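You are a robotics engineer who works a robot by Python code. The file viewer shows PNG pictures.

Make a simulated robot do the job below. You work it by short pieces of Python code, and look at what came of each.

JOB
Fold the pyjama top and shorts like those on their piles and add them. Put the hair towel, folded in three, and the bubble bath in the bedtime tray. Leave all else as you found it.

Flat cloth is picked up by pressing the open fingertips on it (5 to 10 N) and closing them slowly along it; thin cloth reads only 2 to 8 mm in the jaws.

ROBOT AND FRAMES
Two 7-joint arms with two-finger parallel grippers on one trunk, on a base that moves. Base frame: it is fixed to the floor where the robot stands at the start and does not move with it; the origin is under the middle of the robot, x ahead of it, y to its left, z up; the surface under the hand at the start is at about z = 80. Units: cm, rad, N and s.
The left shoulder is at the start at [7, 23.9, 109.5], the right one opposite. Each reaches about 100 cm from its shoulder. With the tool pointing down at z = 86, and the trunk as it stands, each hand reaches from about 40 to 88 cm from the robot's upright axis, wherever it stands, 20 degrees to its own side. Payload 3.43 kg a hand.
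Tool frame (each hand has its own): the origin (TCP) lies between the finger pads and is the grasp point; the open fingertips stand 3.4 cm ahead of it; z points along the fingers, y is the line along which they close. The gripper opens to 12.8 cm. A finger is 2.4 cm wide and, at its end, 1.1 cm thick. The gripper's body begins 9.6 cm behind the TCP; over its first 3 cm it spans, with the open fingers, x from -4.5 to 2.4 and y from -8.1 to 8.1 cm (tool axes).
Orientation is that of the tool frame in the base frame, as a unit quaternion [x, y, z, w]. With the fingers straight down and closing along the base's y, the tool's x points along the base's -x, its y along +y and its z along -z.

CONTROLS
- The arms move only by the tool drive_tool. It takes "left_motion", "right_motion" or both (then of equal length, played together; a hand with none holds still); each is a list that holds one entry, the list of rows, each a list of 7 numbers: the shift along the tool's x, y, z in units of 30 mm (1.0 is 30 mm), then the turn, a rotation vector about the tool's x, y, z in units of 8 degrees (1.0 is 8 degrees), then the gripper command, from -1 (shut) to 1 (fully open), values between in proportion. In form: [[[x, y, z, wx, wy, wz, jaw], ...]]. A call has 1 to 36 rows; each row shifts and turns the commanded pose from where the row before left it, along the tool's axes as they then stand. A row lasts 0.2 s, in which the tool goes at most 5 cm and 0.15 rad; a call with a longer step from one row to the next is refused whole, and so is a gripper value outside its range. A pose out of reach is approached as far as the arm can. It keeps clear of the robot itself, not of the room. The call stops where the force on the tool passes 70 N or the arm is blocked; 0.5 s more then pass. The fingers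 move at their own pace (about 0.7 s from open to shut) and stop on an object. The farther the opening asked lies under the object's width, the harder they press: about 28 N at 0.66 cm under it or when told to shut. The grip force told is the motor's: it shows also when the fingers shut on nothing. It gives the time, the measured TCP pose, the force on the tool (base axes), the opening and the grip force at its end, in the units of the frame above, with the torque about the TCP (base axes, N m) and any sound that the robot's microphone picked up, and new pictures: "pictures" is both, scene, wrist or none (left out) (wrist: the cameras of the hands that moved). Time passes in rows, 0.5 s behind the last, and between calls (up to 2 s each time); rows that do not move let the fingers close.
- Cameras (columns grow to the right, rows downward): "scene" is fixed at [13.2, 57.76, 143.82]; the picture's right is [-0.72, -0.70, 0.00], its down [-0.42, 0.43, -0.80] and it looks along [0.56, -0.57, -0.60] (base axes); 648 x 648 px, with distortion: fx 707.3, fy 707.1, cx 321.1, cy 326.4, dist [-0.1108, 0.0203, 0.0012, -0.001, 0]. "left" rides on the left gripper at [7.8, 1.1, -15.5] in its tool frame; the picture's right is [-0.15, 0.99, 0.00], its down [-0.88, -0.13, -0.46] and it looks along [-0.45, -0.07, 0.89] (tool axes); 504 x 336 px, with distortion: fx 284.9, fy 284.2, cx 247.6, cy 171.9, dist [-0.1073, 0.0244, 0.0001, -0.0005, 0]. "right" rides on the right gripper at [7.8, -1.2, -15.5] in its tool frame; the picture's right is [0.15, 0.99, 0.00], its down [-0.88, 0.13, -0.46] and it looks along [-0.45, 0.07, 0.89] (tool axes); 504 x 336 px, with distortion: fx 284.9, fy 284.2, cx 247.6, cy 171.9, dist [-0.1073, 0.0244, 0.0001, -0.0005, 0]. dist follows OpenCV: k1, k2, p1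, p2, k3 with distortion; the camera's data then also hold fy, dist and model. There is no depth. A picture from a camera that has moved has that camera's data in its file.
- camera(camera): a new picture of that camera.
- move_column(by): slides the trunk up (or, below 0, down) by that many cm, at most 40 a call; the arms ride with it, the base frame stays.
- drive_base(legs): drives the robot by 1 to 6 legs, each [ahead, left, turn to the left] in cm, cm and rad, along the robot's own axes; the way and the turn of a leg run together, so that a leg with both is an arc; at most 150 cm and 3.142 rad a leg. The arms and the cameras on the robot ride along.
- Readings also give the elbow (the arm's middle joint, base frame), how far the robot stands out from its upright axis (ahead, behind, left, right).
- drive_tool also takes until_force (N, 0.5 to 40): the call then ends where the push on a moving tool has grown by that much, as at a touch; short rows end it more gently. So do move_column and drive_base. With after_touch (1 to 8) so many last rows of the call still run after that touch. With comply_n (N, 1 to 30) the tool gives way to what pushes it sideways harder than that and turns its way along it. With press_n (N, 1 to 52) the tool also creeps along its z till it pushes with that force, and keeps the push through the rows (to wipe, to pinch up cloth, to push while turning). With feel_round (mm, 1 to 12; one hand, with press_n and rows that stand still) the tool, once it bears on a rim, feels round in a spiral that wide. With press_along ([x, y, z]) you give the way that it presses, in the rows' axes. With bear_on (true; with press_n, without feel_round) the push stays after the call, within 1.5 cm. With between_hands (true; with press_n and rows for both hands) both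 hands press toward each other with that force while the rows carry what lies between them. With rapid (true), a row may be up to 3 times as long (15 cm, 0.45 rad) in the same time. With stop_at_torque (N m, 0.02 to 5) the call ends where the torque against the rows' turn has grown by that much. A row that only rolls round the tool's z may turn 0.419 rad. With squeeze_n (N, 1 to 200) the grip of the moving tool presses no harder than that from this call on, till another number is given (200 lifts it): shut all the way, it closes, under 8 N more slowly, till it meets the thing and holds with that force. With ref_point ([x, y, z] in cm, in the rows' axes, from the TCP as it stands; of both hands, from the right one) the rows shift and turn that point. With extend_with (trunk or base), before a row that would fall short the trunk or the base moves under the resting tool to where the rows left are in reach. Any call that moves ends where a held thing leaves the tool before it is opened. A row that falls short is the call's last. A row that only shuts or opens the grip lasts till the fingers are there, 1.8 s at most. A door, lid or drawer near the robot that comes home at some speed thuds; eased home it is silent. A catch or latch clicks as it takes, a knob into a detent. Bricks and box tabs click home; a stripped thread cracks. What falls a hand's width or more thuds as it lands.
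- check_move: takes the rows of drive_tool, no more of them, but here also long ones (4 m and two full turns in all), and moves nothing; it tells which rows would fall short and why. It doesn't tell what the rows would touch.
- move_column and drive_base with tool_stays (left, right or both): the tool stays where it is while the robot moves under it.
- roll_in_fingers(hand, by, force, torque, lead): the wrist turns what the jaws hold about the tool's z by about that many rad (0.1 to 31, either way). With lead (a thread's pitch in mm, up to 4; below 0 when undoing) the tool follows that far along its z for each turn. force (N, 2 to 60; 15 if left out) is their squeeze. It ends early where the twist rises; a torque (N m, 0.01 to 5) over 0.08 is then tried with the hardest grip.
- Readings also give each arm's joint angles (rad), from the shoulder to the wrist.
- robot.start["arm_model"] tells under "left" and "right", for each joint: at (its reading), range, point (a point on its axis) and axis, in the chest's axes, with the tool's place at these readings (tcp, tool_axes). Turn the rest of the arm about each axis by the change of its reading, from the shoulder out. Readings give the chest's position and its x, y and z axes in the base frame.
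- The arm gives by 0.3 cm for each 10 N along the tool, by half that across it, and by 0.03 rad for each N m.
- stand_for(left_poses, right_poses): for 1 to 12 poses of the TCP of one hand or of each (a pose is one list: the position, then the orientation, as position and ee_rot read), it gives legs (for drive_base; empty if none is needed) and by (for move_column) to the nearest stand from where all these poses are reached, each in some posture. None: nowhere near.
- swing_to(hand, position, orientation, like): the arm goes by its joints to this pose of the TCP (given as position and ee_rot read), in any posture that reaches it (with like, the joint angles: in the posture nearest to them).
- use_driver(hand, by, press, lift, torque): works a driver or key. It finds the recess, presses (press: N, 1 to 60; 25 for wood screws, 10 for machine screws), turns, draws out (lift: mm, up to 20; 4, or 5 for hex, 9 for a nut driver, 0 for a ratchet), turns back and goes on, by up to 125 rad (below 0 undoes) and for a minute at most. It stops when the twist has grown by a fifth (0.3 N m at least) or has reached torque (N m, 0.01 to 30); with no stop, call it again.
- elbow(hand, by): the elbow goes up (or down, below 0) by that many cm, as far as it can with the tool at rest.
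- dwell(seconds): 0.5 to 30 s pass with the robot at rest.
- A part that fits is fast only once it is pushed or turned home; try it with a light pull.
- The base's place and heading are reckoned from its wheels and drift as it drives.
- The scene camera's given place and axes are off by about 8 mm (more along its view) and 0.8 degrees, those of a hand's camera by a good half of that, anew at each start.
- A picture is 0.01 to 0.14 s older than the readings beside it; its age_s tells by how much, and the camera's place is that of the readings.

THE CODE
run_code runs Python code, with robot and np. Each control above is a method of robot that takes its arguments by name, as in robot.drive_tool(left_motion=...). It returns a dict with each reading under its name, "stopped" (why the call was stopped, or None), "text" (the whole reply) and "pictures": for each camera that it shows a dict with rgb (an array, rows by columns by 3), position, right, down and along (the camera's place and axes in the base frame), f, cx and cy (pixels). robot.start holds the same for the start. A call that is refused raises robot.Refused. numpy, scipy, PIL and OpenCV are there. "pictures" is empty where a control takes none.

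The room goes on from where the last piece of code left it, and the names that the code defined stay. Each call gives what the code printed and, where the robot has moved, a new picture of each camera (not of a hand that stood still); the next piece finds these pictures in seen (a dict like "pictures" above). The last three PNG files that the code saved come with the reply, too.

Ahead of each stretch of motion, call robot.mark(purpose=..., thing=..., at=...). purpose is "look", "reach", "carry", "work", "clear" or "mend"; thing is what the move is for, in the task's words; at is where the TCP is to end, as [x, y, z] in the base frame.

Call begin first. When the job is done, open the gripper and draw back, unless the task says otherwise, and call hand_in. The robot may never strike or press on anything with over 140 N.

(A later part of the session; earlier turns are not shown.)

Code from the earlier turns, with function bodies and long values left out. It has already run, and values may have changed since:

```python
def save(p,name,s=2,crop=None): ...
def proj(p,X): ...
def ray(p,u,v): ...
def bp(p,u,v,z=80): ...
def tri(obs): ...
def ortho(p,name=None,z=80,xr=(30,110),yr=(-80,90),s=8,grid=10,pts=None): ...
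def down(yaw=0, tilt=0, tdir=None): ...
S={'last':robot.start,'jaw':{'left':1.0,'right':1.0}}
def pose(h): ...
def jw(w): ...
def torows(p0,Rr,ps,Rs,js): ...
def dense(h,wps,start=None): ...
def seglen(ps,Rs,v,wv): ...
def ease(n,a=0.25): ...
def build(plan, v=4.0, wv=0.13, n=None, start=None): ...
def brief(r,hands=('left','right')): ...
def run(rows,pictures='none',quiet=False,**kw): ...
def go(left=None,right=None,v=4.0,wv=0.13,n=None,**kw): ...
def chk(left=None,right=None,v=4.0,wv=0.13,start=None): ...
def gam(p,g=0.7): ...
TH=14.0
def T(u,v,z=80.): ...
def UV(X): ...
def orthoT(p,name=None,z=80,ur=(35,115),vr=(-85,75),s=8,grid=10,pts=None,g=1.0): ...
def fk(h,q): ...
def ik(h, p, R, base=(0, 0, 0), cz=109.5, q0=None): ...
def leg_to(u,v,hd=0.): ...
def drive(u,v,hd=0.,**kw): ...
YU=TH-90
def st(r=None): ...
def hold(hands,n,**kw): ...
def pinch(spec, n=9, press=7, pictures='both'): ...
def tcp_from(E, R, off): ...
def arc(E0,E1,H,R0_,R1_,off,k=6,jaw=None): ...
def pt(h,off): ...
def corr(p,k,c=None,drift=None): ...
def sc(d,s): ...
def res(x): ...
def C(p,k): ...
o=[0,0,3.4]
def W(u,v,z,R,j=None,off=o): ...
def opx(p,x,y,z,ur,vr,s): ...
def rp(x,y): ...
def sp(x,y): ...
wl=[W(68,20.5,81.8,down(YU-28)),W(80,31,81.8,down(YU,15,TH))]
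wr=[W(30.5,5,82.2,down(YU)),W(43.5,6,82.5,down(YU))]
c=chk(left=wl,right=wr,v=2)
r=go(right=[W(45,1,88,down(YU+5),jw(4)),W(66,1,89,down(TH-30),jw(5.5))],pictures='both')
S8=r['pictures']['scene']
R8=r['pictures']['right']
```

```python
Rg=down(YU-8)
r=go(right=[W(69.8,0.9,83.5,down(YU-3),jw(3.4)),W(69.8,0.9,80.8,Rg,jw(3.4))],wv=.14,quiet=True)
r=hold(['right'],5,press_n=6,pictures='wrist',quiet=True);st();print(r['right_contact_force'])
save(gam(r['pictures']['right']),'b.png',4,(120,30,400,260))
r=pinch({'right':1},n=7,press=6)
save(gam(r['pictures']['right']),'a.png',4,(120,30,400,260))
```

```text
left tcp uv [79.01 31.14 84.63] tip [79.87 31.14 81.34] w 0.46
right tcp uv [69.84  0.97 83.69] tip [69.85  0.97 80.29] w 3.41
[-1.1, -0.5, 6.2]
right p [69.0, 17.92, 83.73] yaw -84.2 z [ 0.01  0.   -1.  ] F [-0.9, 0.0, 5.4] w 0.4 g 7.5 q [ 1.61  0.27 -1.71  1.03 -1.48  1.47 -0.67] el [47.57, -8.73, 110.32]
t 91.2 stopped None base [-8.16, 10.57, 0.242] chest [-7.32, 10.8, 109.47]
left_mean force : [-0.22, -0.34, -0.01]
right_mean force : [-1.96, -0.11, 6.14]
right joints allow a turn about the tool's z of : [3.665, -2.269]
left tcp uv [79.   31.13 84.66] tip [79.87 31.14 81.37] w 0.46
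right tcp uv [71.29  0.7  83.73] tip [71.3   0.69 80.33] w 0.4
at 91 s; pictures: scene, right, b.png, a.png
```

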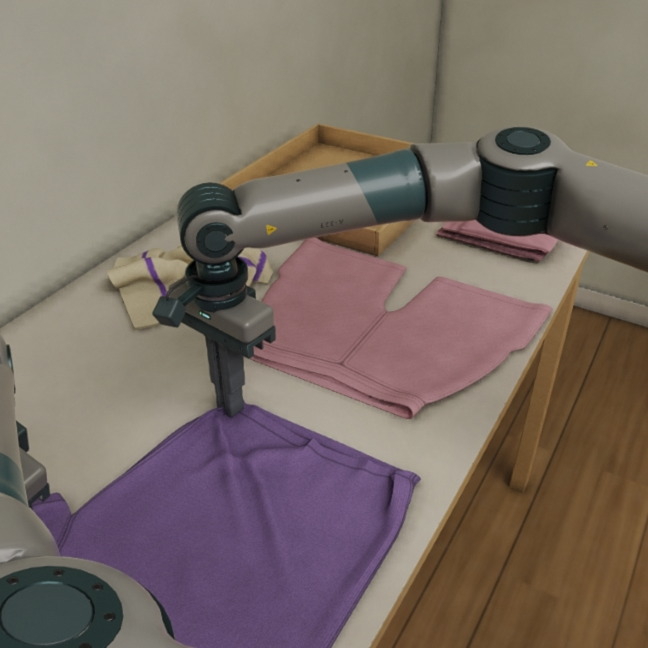

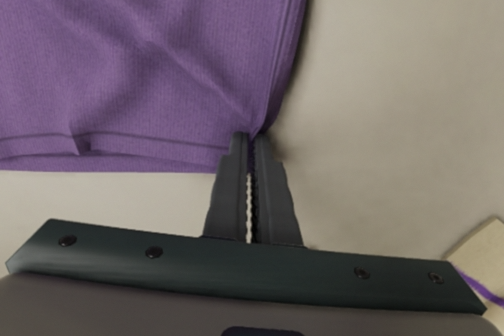

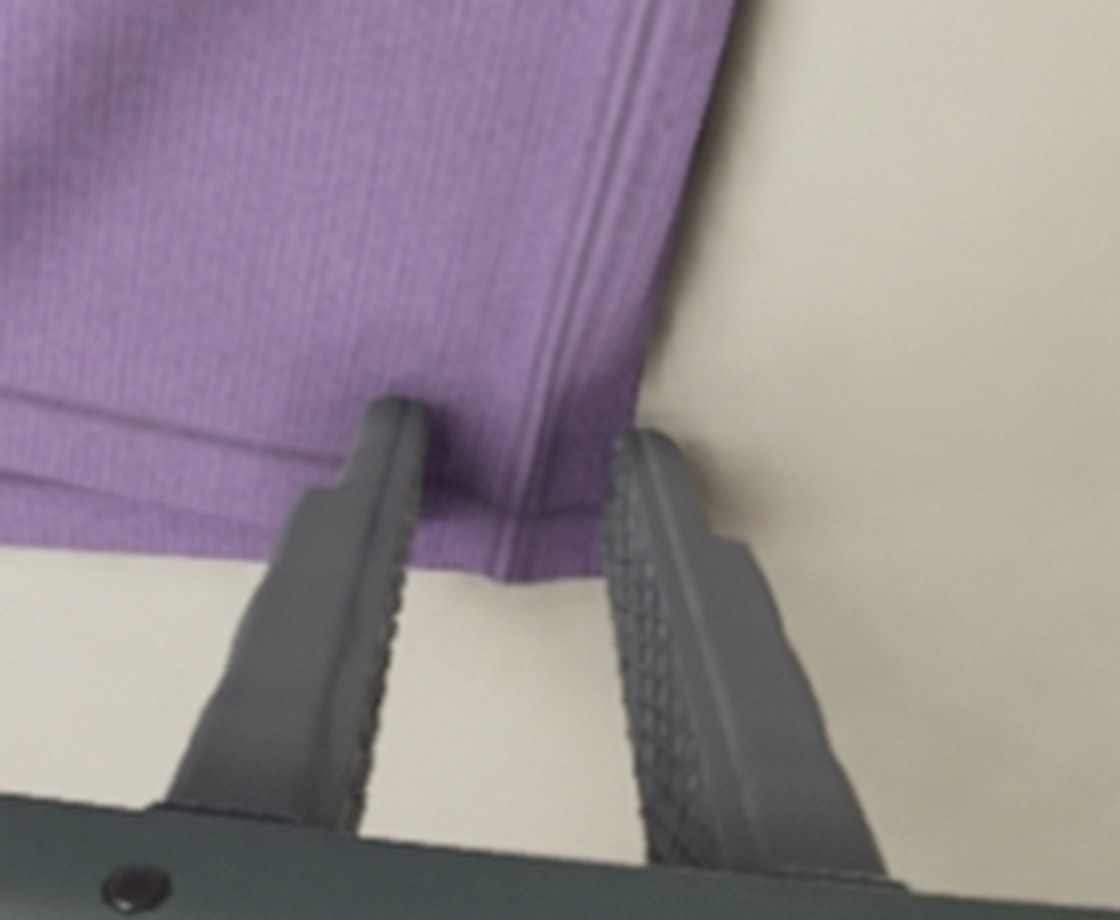

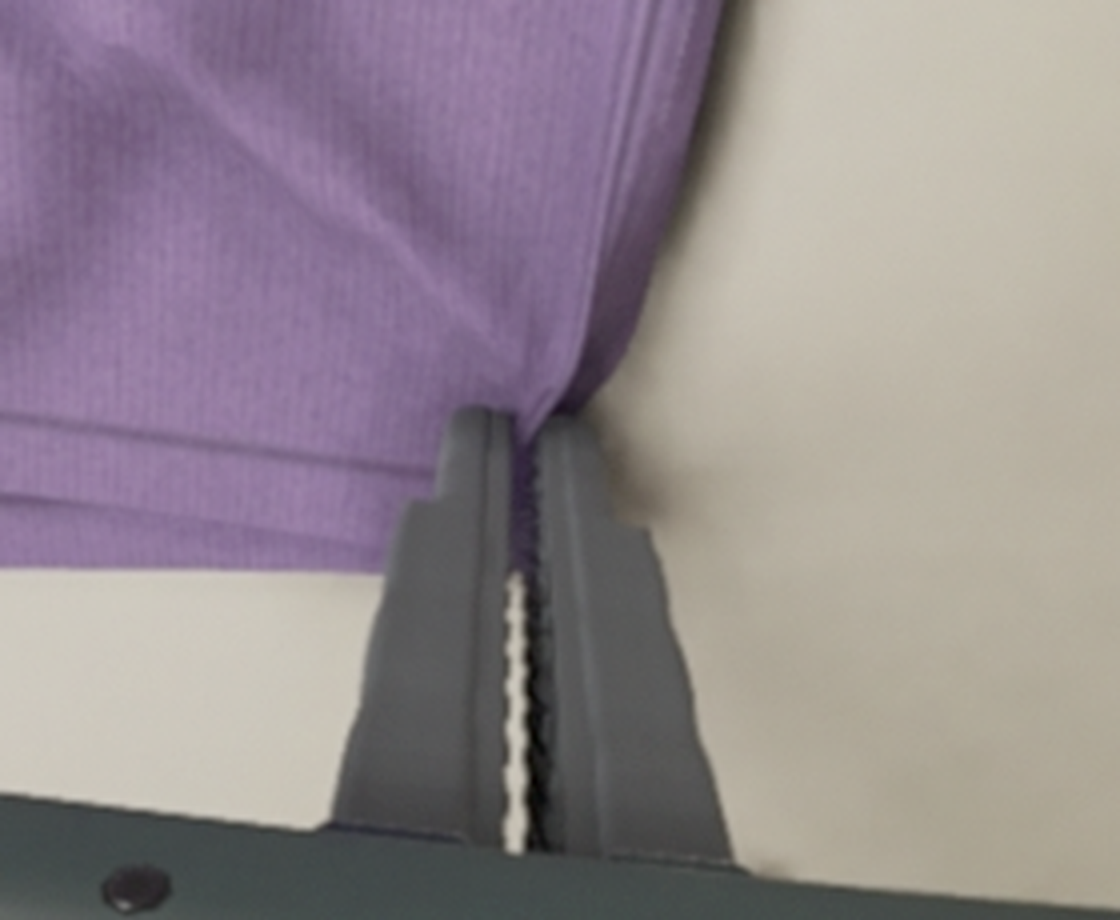

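```python
robot.mark(purpose='mend',thing='pyjama top, lay flat again',at=list(T(89,31,85)))
r=go(right=[W(73,0.1,81.3,down(YU,12,TH))],v=1.2)
if not r['stopped']:
    r=robot.drive_base(legs=[[10.5,0,0]],until_force=6);S['last']=r;brief(r);st()
    orthoT(C(r['pictures']['scene'],'scene'),'b.png',z=80.4,ur=(35,95),vr=(-15,40),s=16,grid=5,g=.7)
    a=robot.camera(camera='left')['pictures']['left'];orthoT(C(a,'left'),'a.png',z=80.4,ur=(35,100),vr=(-10,50),s=15,grid=5,g=.7)
```

```text
right p [70.24, 17.44, 84.18] yaw -75.8 z [ 0.2   0.05 -0.98] F [0.4, -0.4, 0.2] w 0.4 g 8.0 q [ 1.63  0.35 -1.74  1.24 -1.64  1.32 -0.66] el [47.63, -12.5, 111.11]
t 92.5 stopped None base [-8.16, 10.57, 0.242] chest [-7.29, 10.81, 109.28]
right joints allow a turn about the tool's z of : [3.665, -2.269]
left p [79.49, 51.88, 84.76] yaw -76.1 z [ 0.25  0.06 -0.97] F [0.0, 0.2, 0.5] w 0.46 g 5.6 q [ 1.71  0.33 -1.96  0.98  1.71 -1.15 -0.92] el [41.19, 58.75, 113.98]
right p [80.5, 19.97, 84.2] yaw -75.8 z [ 0.2   0.05 -0.98] F [0.5, 0.0, -0.5] w 0.4 g 7.5 q [ 1.63  0.35 -1.74  1.24 -1.64  1.32 -0.66] el [57.59, -9.8, 111.53]
t 95.5 stopped None base [2.47, 13.23, 0.246] chest [2.99, 13.41, 109.36]
left tcp uv [89.68 31.11 84.76] tip [90.54 31.11 81.47] w 0.46
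right tcp uv [82.94 -0.1  84.2 ] tip [83.64 -0.09 80.87] w 0.4
at 96 s; pictures: scene, right, left, b.png, a.png
```

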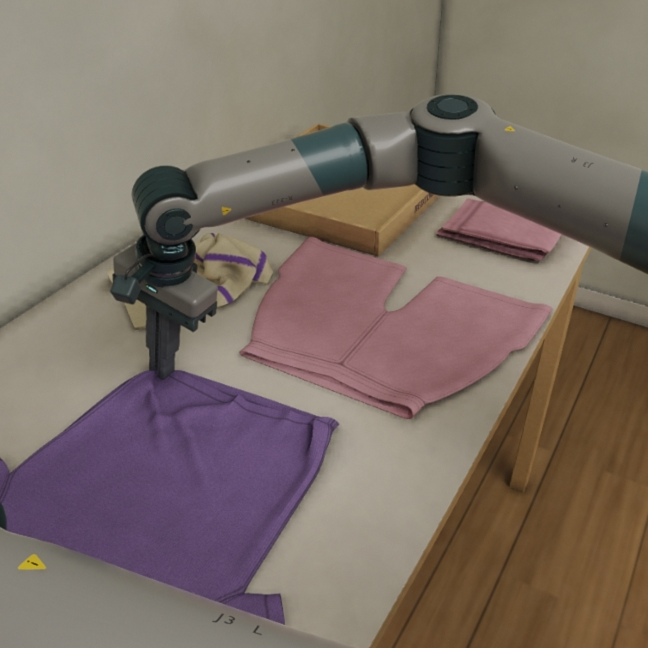

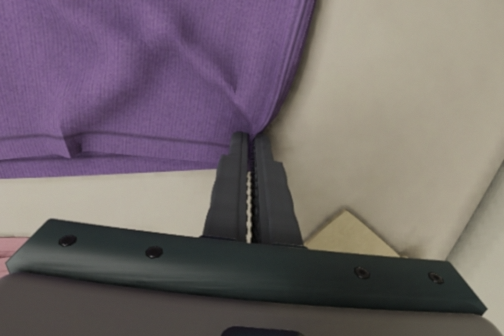

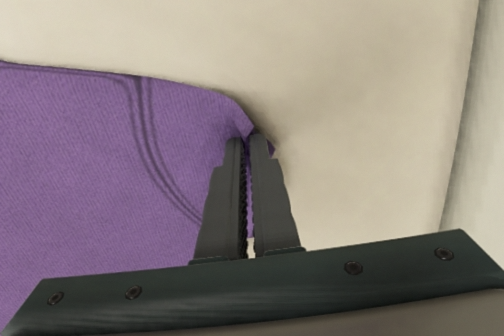

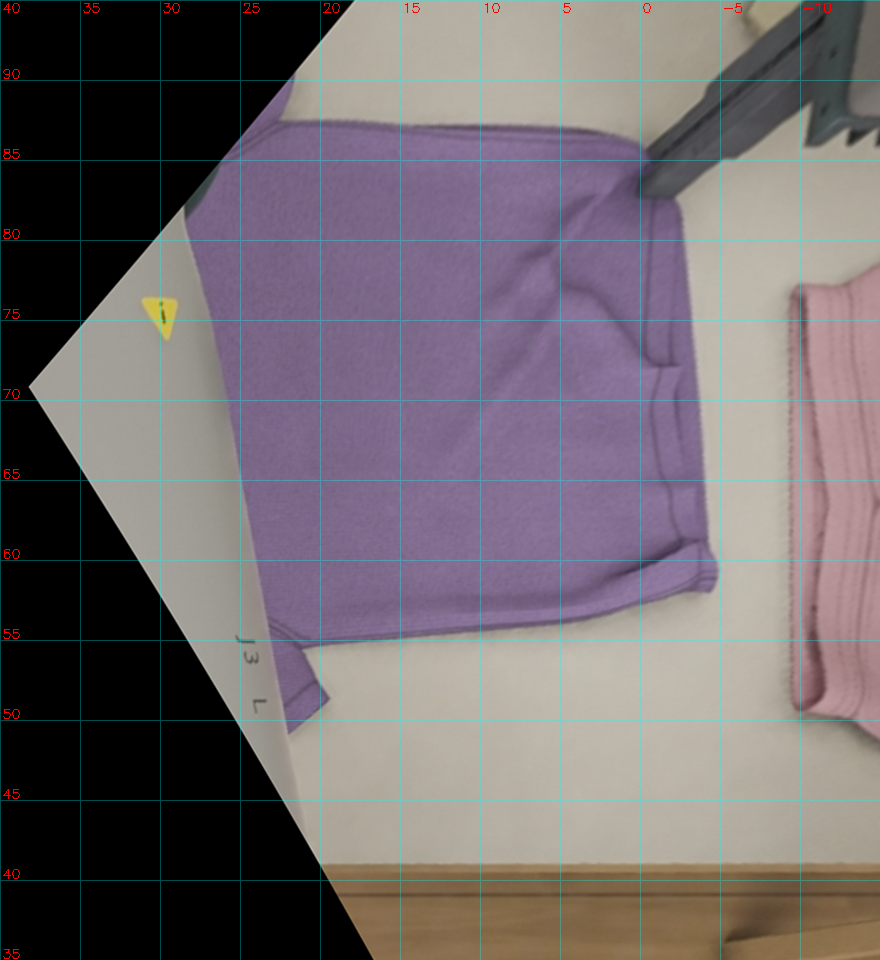

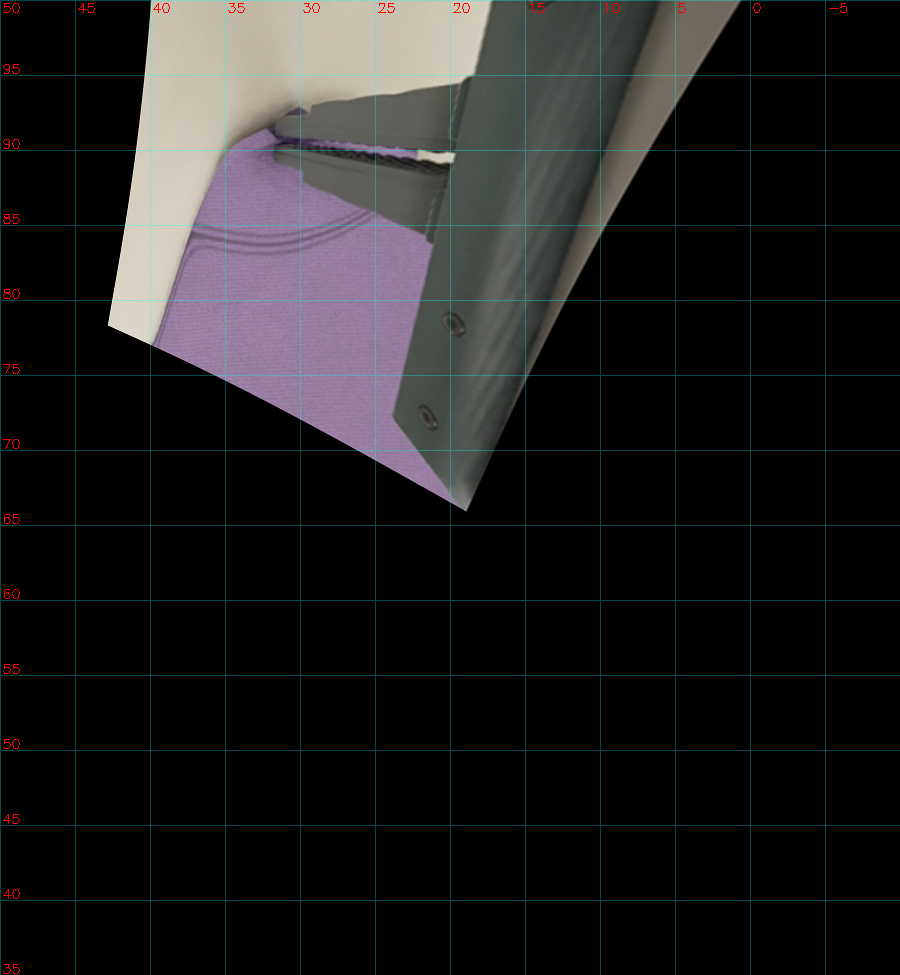

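```python
wl=arc(pt('left',o),T(68.6,30.1,82.0),9.0,pose('left')[1],down(YU,45,TH),o)
wr=arc(pt('right',o),T(77.8,-0.4,81.9),3.0,pose('right')[1],down(YU,45,TH),o)
c=chk(left=wl,right=wr,v=2.2,wv=.08)
if 'every row is in reach' in c['text']:
    robot.mark(purpose='work',thing='pyjama top, fold far side',at=list(wl[-1][0]))
    r=go(left=wl,right=wr,v=2.2,wv=.08,pictures='both');st()
    orthoT(C(r['pictures']['left'],'left'),'a.png',z=80.8,ur=(55,95),vr=(0,45),s=20,grid=5,g=.7);orthoT(C(r['pictures']['right'],'right'),'b.png',z=80.8,ur=(60,95),vr=(-15,20),s=22,grid=5,g=.7)
    save(gam(r['pictures']['scene']),'c.png',3,(0,300,380,648))
```

```text
every row is in reach
left p [56.81, 45.1, 84.18] yaw -75.9 z [ 0.68  0.17 -0.71] F [0.1, 0.3, 0.3] w 0.45 g 5.7 q [ 1.81  0.66 -2.14  2.31  0.6  -1.31  0.36] el [31.61, 70.06, 115.78]
right p [73.28, 18.23, 84.21] yaw -76.0 z [ 0.68  0.17 -0.71] F [-1.2, 0.1, -0.6] w 0.37 g 7.3 q [ 1.62  0.56 -1.86  1.98 -2.46  1.28  0.09] el [56.4, -18.91, 110.32]
t 99.5 stopped None base [2.47, 13.23, 0.246] chest [2.82, 13.36, 109.22]
left joints allow a turn about the tool's z of : [3.665, -4.538]
right joints allow a turn about the tool's z of : [3.665, -3.665]
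left tcp uv [66.03 30.02 84.18] tip [68.43 30.03 81.77] w 0.45
right tcp uv [75.51 -0.04 84.21] tip [77.91 -0.04 81.8 ] w 0.37
at 99 s; pictures: scene, right, left, a.png, b.png, c.png
```

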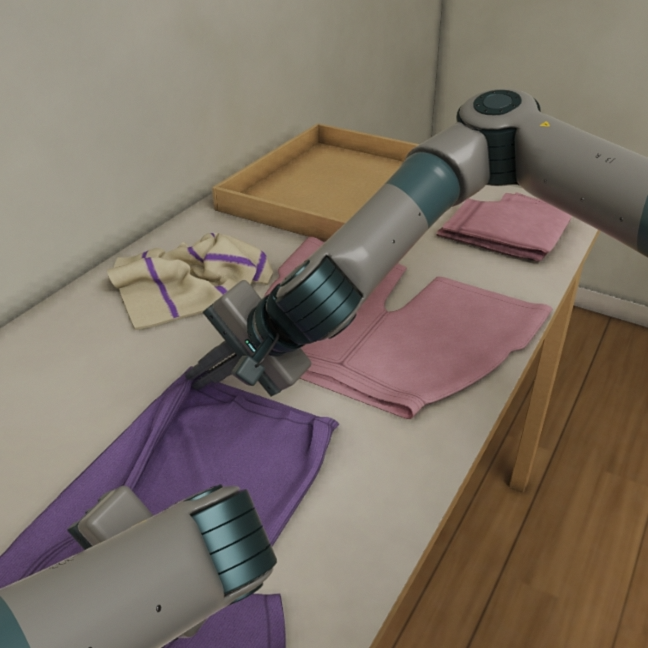

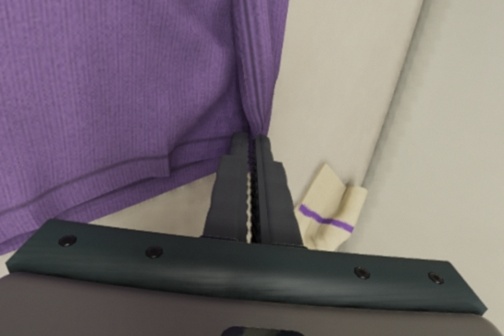

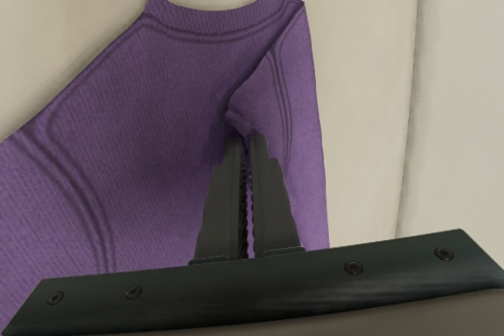

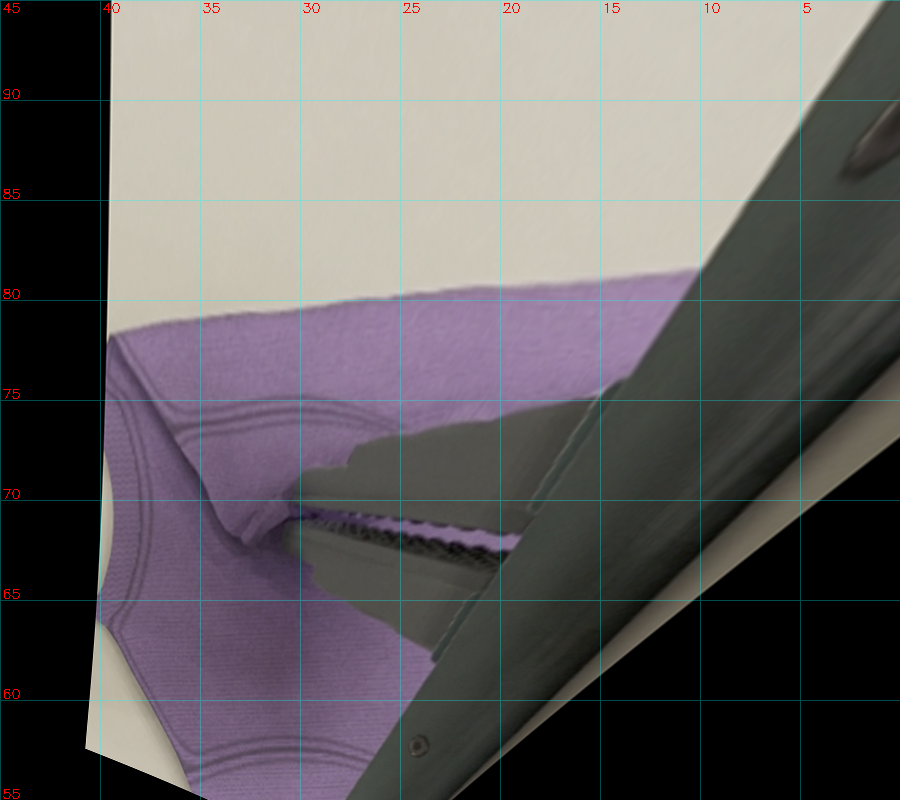

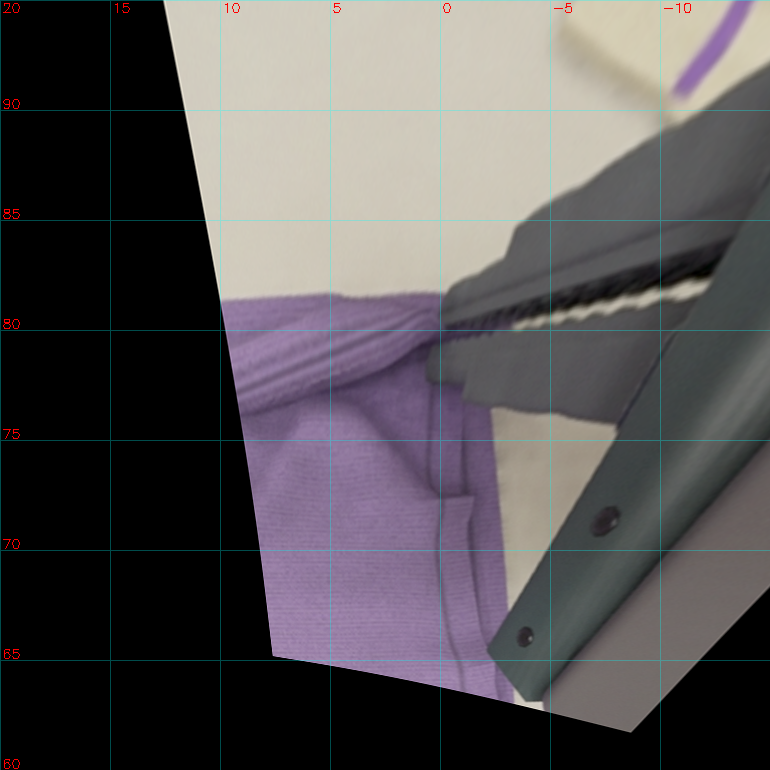

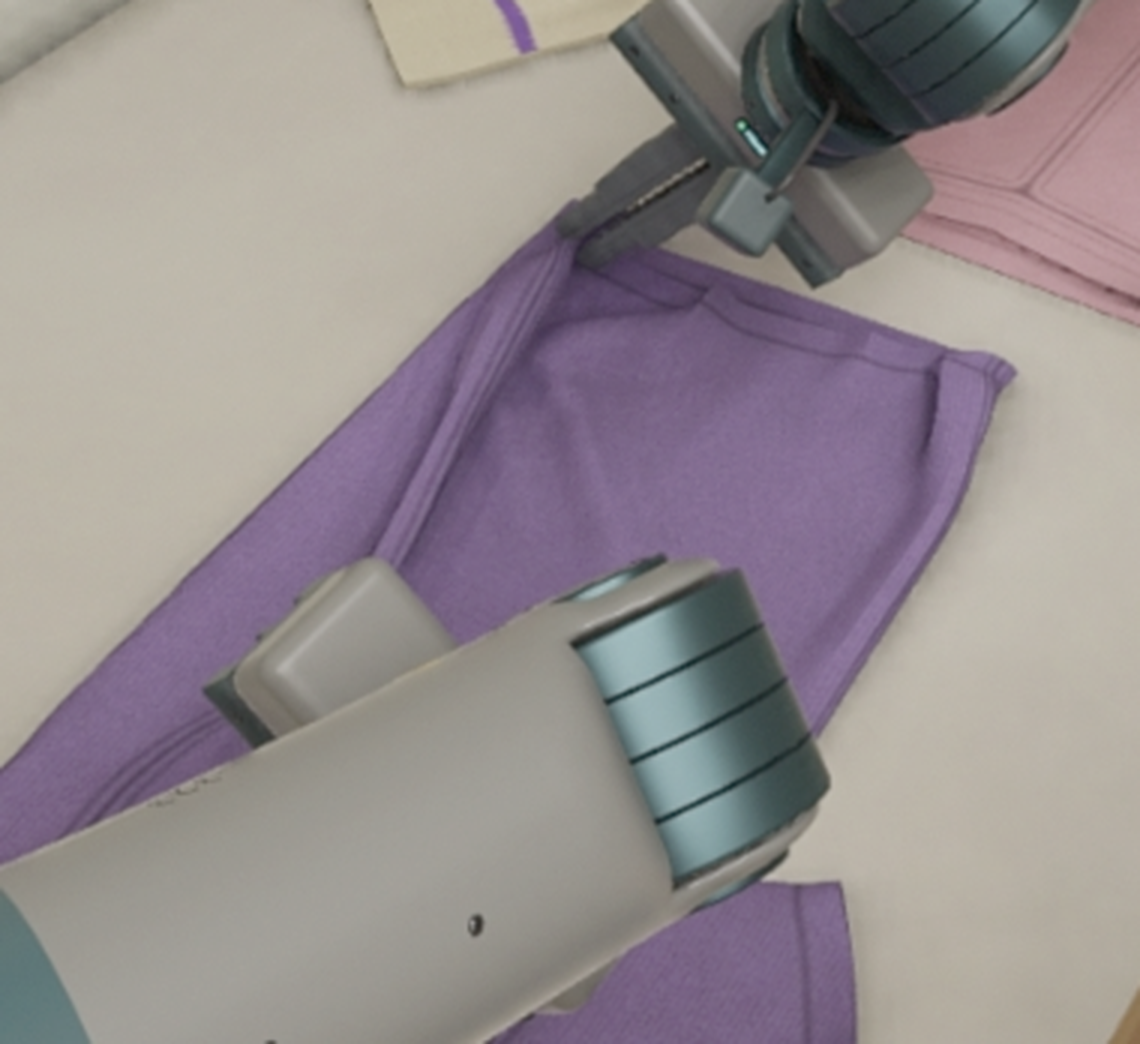

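```python
r=go(right=[W(76.2,-0.3,81.9,down(YU,45,TH))],left=[W(68.1,30,81.9,down(YU,45,TH))],v=1,quiet=True)
robot.mark(purpose='clear',thing='pyjama top, far side',at=list(pose('left')[0]))
r=go(right=[W(76.4,-0.3,82.6,down(YU,45,TH),jw(2.2))],left=[W(68.3,30,82.6,down(YU,45,TH),jw(2.2))],n=4,pictures='both');st()
save(gam(r['pictures']['right']),'a.png',4,(120,0,400,240));save(gam(r['pictures']['left']),'b.png',4,(120,0,400,240));save(gam(r['pictures']['scene']),'c.png',6,(110,330,290,490))
```

```text
left p [56.69, 44.99, 84.85] yaw -76.1 z [ 0.69  0.17 -0.7 ] F [0.5, 0.1, 0.0] w 2.2 g 0.1 q [ 1.82  0.67 -2.14  2.32  0.6  -1.31  0.35] el [31.19, 70.37, 116.33]
right p [71.75, 17.6, 85.17] yaw -76.5 z [ 0.69  0.17 -0.71] F [0.0, -0.1, -0.2] w 2.16 g 0.1 q [ 1.63  0.57 -1.85  2.04 -2.45  1.33  0.11] el [56.7, -19.14, 110.35]
t 102.0 stopped None base [2.47, 13.23, 0.246] chest [2.82, 13.36, 109.22]
left joints allow a turn about the tool's z of : [3.665, -4.538]
right joints allow a turn about the tool's z of : [3.665, -3.665]
left tcp uv [65.89 29.94 84.85] tip [68.31 29.93 82.46] w 2.2
right tcp uv [73.88 -0.28 85.17] tip [76.28 -0.3  82.76] w 2.16
at 102 s; pictures: scene, right, left, a.png, b.png, c.png
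```

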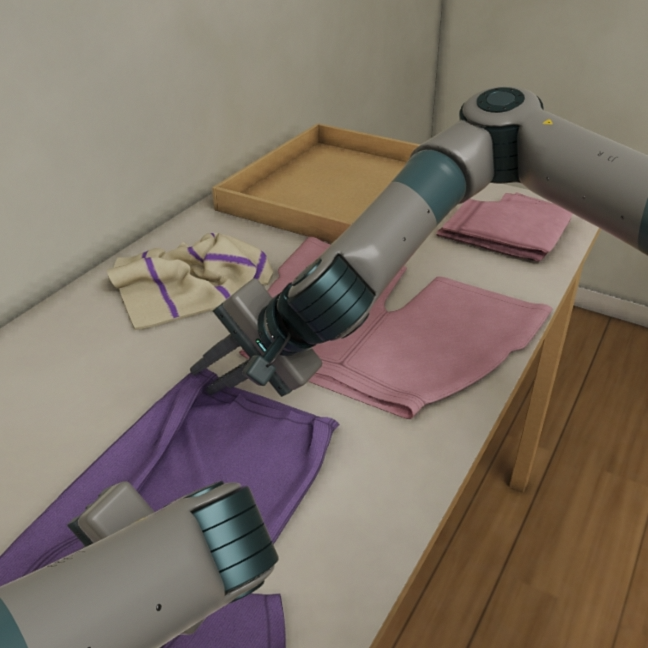

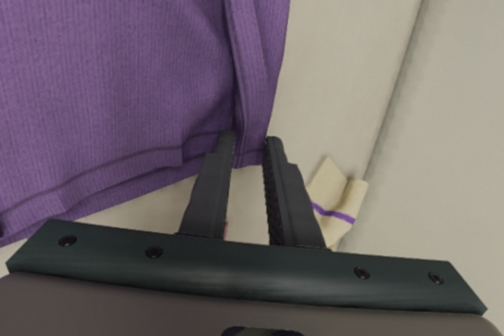

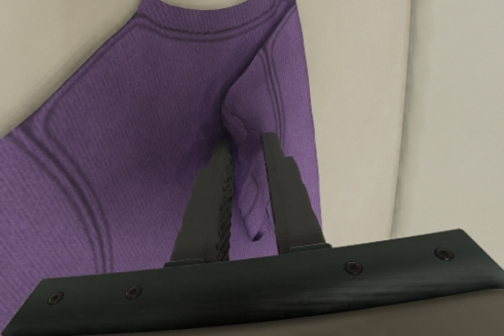

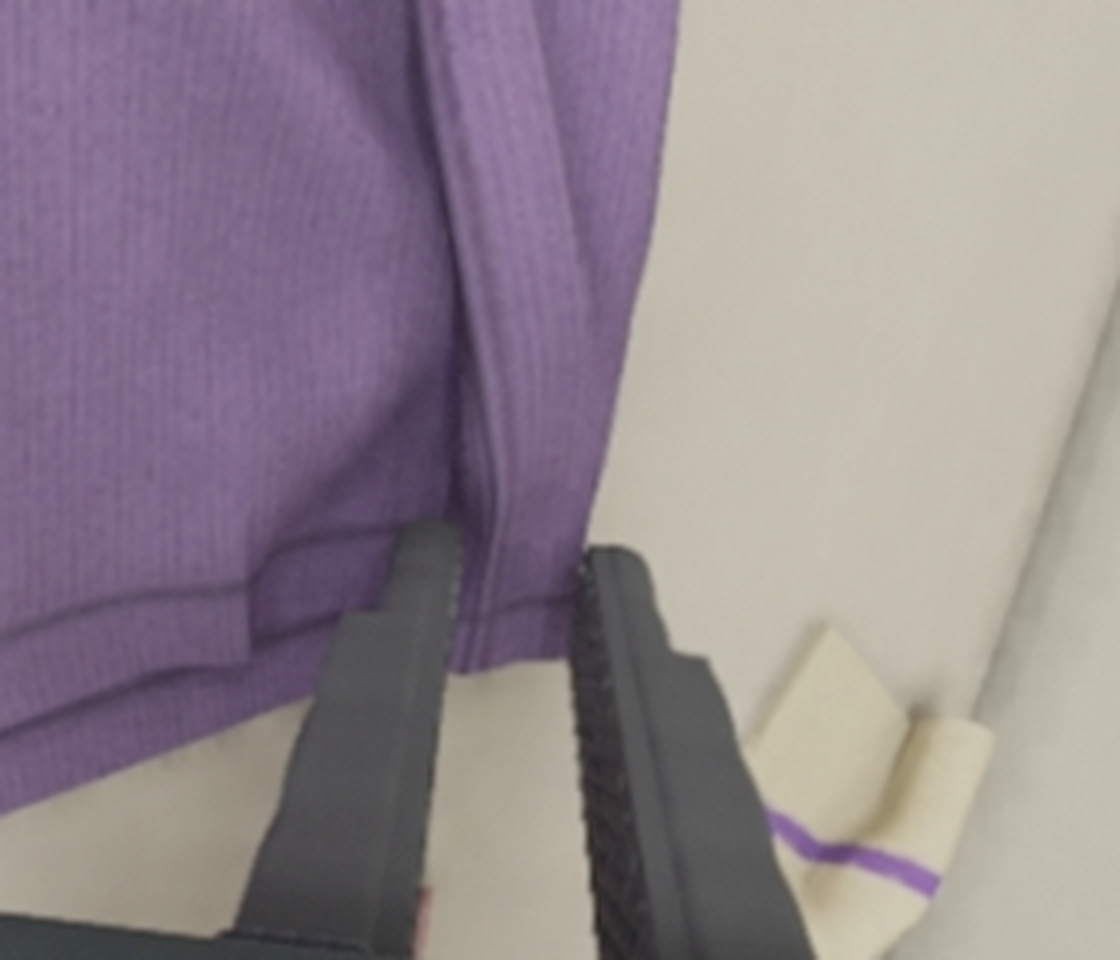

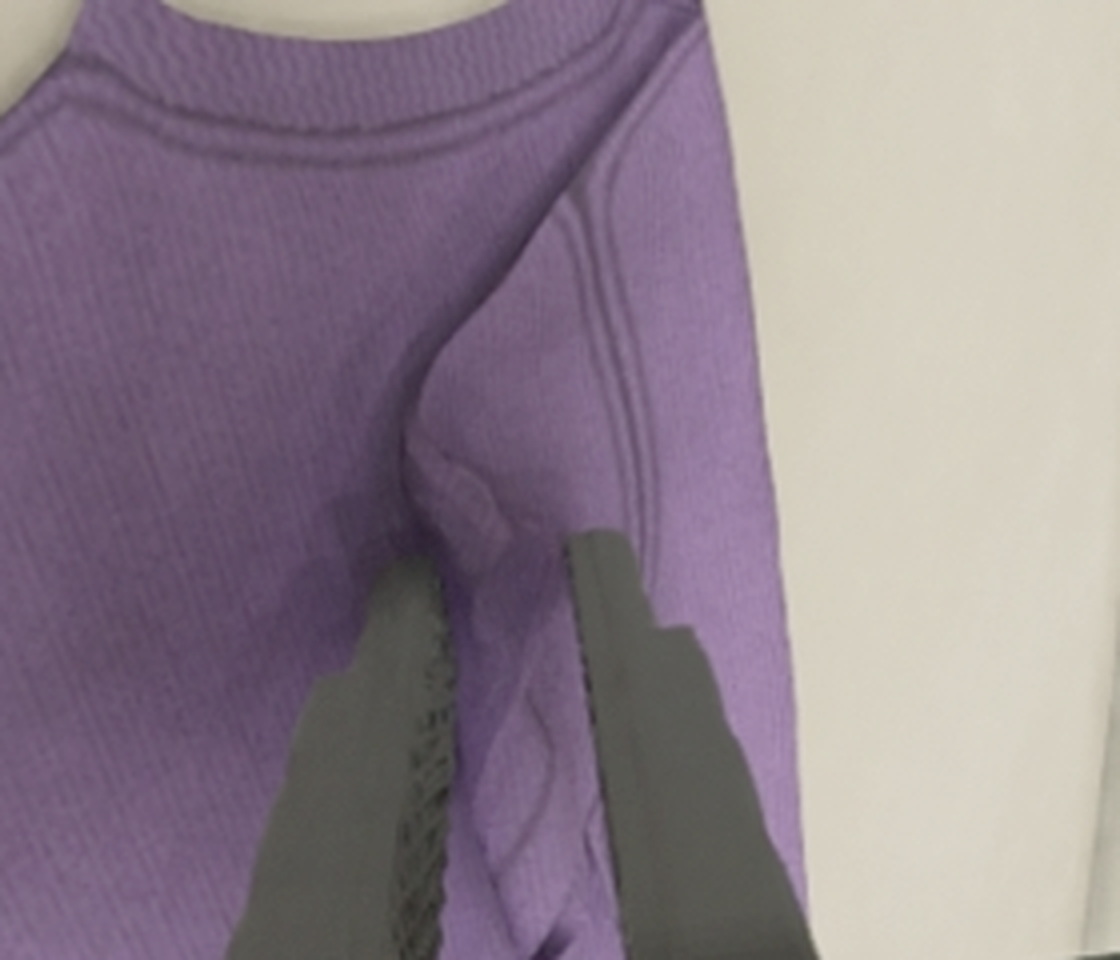

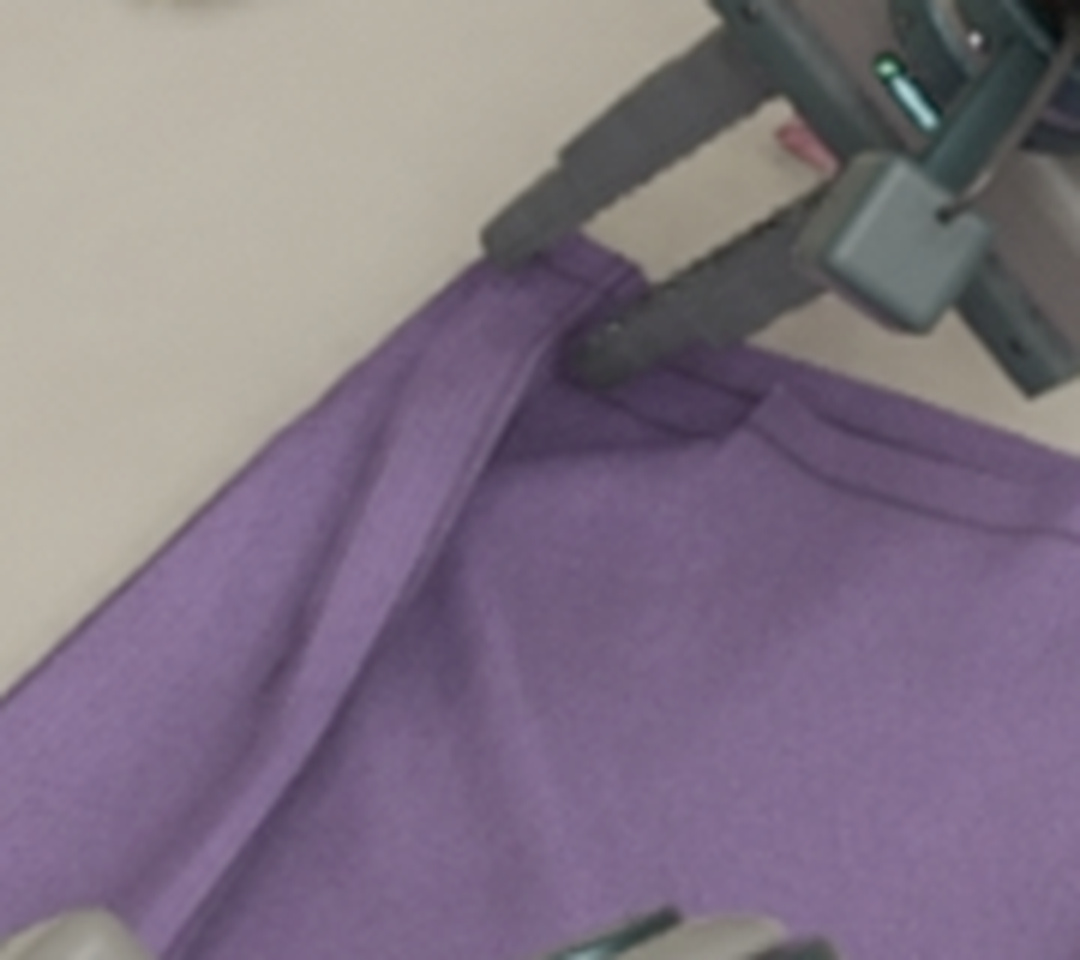

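```python
robot.mark(purpose='work',thing='pyjama top, smooth far flap',at=list(T(71,1,84.4)))
wr=[W(78,0.3,85,down(YU,30,TH),jw(1.5)),W(82.3,0.8,83.3,down(YU,8,TH),jw(0.2)),W(82.6,0.8,81.0,down(YU,0,TH))]
wl=[W(70,29,85.5,down(YU,30,TH),jw(1.5)),W(73,28.5,83.5,down(YU,8,TH),jw(0.2)),W(73.3,28.5,81.3,down(YU,0,TH))]
r=go(left=wl,right=wr,v=2.5,wv=.12,quiet=True);st()
r=go(left=[W(61,28.5,81.2,down(YU,5,TH)),W(57,28.3,87,down(YU,0,TH),jw(3))],right=[W(72,0.8,81.0,down(YU,5,TH)),W(68,0.5,87,down(YU,0,TH),jw(3))],v=1.6,pictures='both');st()
orthoT(C(r['pictures']['left'],'left'),'a.png',z=80.8,ur=(40,90),vr=(0,45),s=20,grid=5,g=.7);orthoT(C(r['pictures']['right'],'right'),'b.png',z=80.8,ur=(50,90),vr=(-15,20),s=22,grid=5,g=.7)
save(gam(r['pictures']['scene']),'c.png',3,(0,300,380,648))
```

```text
left tcp uv [73.21 28.39 84.84] tip [73.22 28.4  81.44] w 0.0
right tcp uv [82.5   0.75 84.48] tip [82.5   0.76 81.08] w 0.01
left p [48.53, 41.45, 90.25] yaw -75.8 z [ 0. -0. -1.] F [-0.8, 1.2, 0.6] w 3.01 g 0.1 q [ 2.04  0.63 -2.04  2.09  1.81 -1.23 -0.24] el [30.39, 68.26, 124.43]
right p [65.95, 16.83, 90.33] yaw -75.9 z [ 0. -0. -1.] F [-0.4, 0.3, 1.2] w 3.02 g 0.1 q [ 1.75  0.49 -1.71  1.67 -1.42  1.5  -0.41] el [56.91, -15.73, 115.77]
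t 108.2 stopped None base [2.47, 13.23, 0.246] chest [2.85, 13.21, 109.31]
left joints allow a turn about the tool's z of : [2.793, -3.491]
right joints allow a turn about the tool's z of : [3.491, -2.443]
left tcp uv [57.12 28.48 90.25] tip [57.12 28.47 86.85] w 3.01
right tcp uv [68.06  0.38 90.33] tip [68.08  0.36 86.93] w 3.02
at 108 s; pictures: scene, right, left, a.png, b.png, c.png
```

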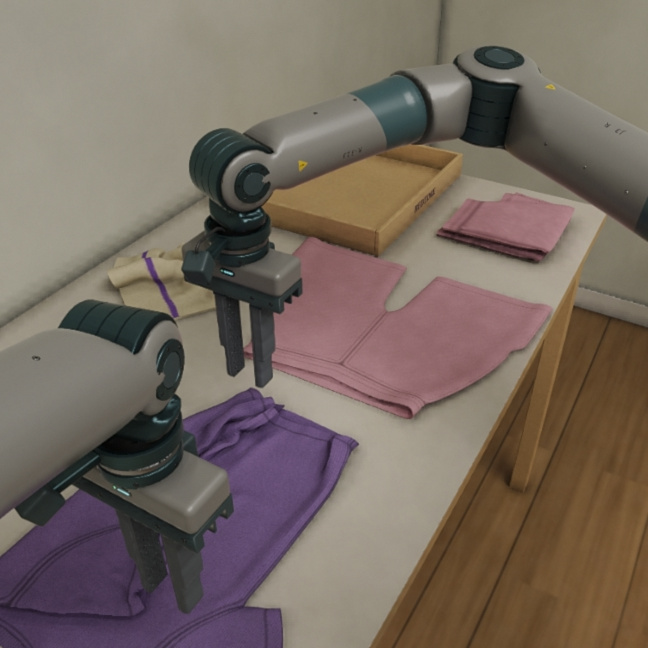

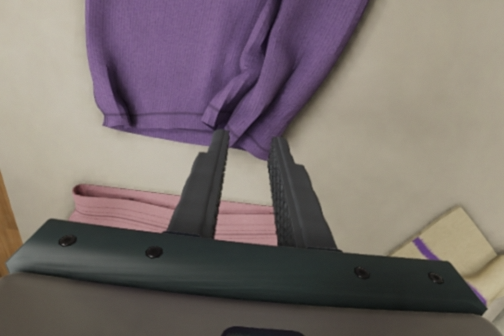

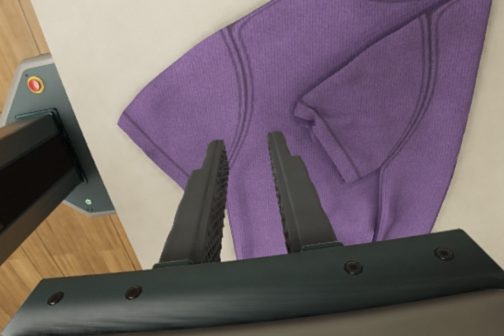

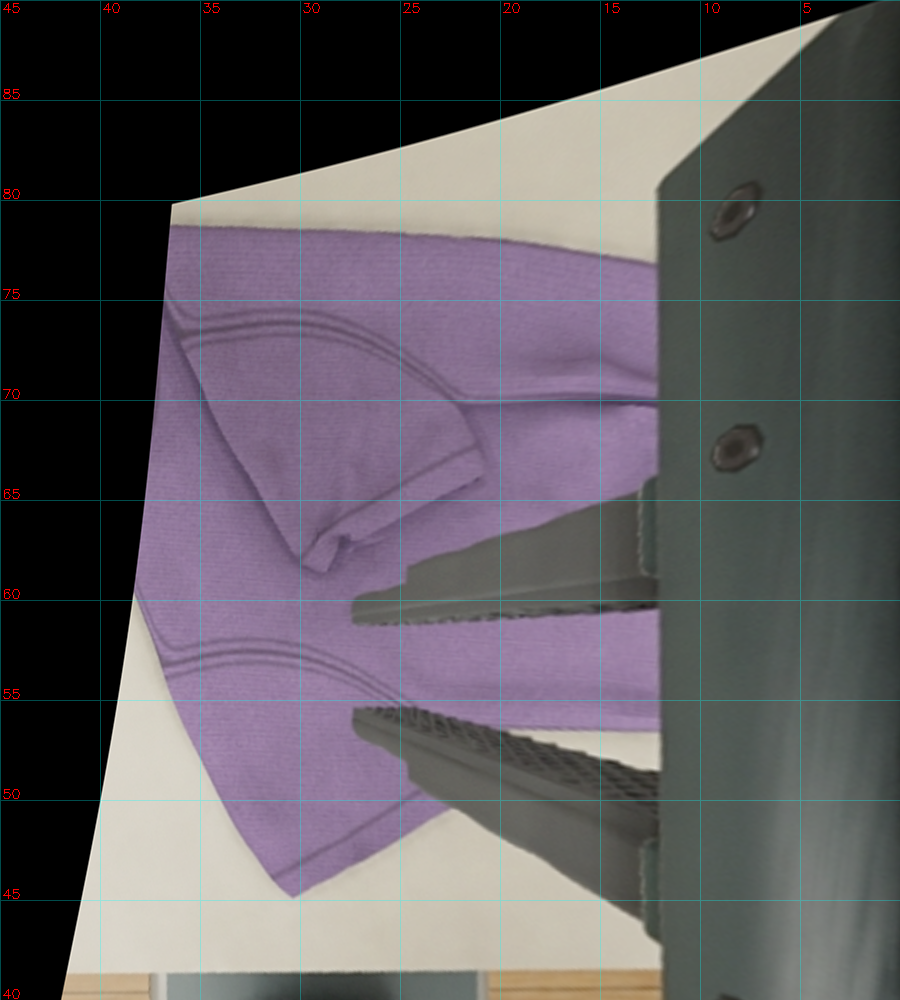

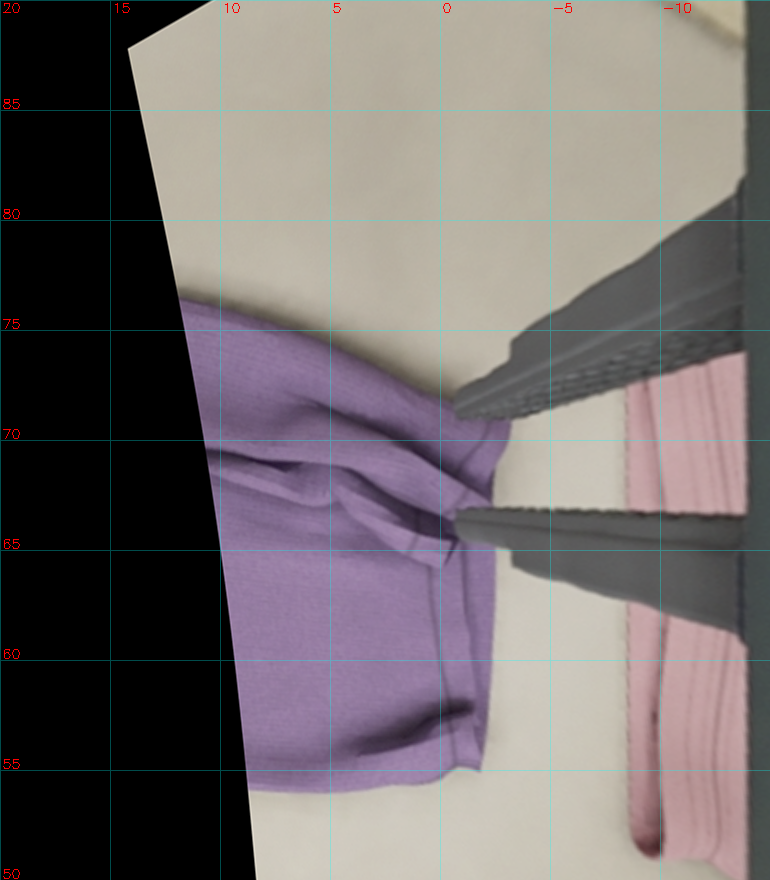

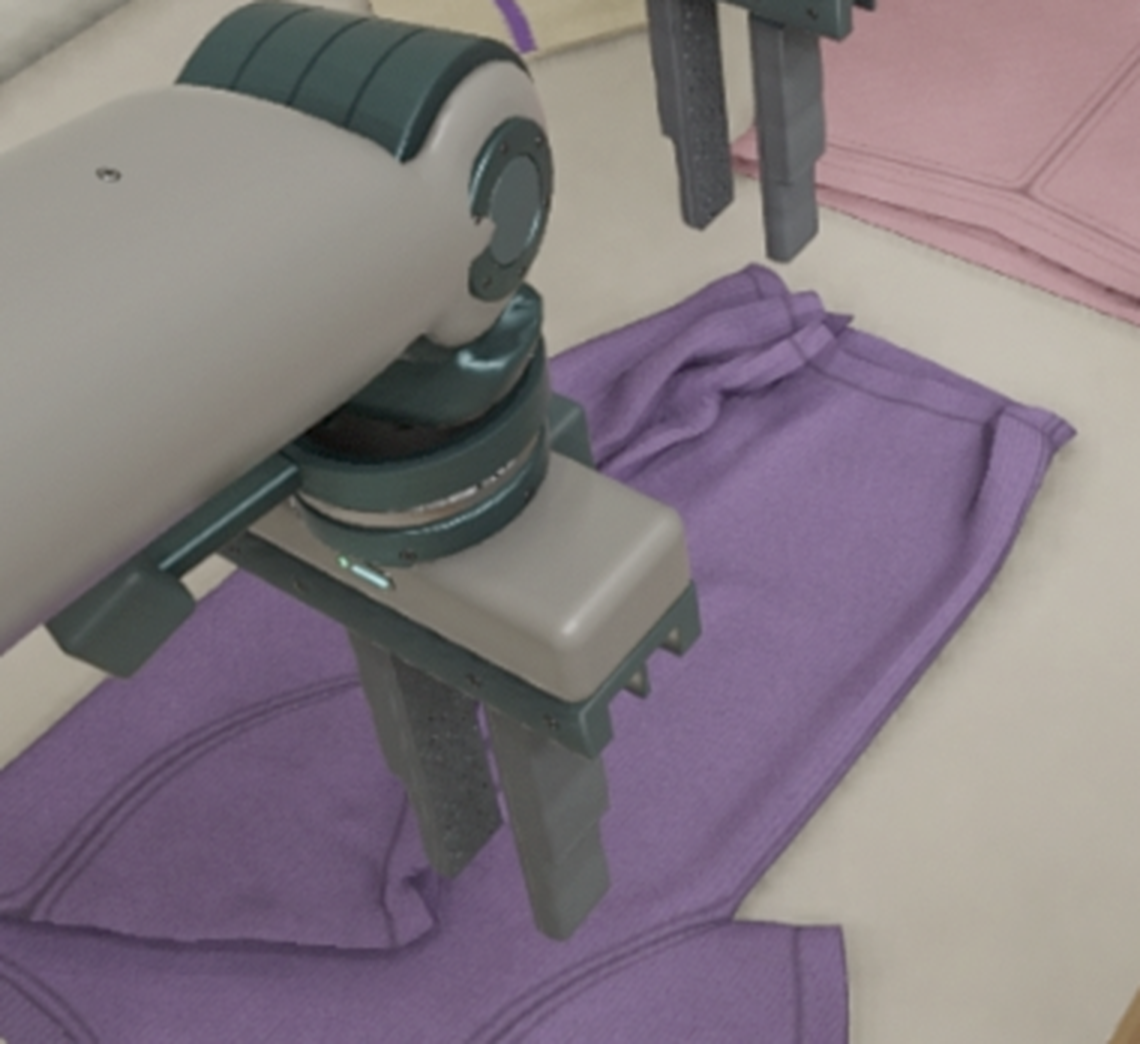

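```python
R9=seen['right'];S9=seen['scene']
save(gam(R9,.6),'a.png',8,(170,20,330,170));save(gam(S9,.6),'b.png',10,(185,370,305,470))
```

```text
at 108 s; pictures: a.png, b.png
```

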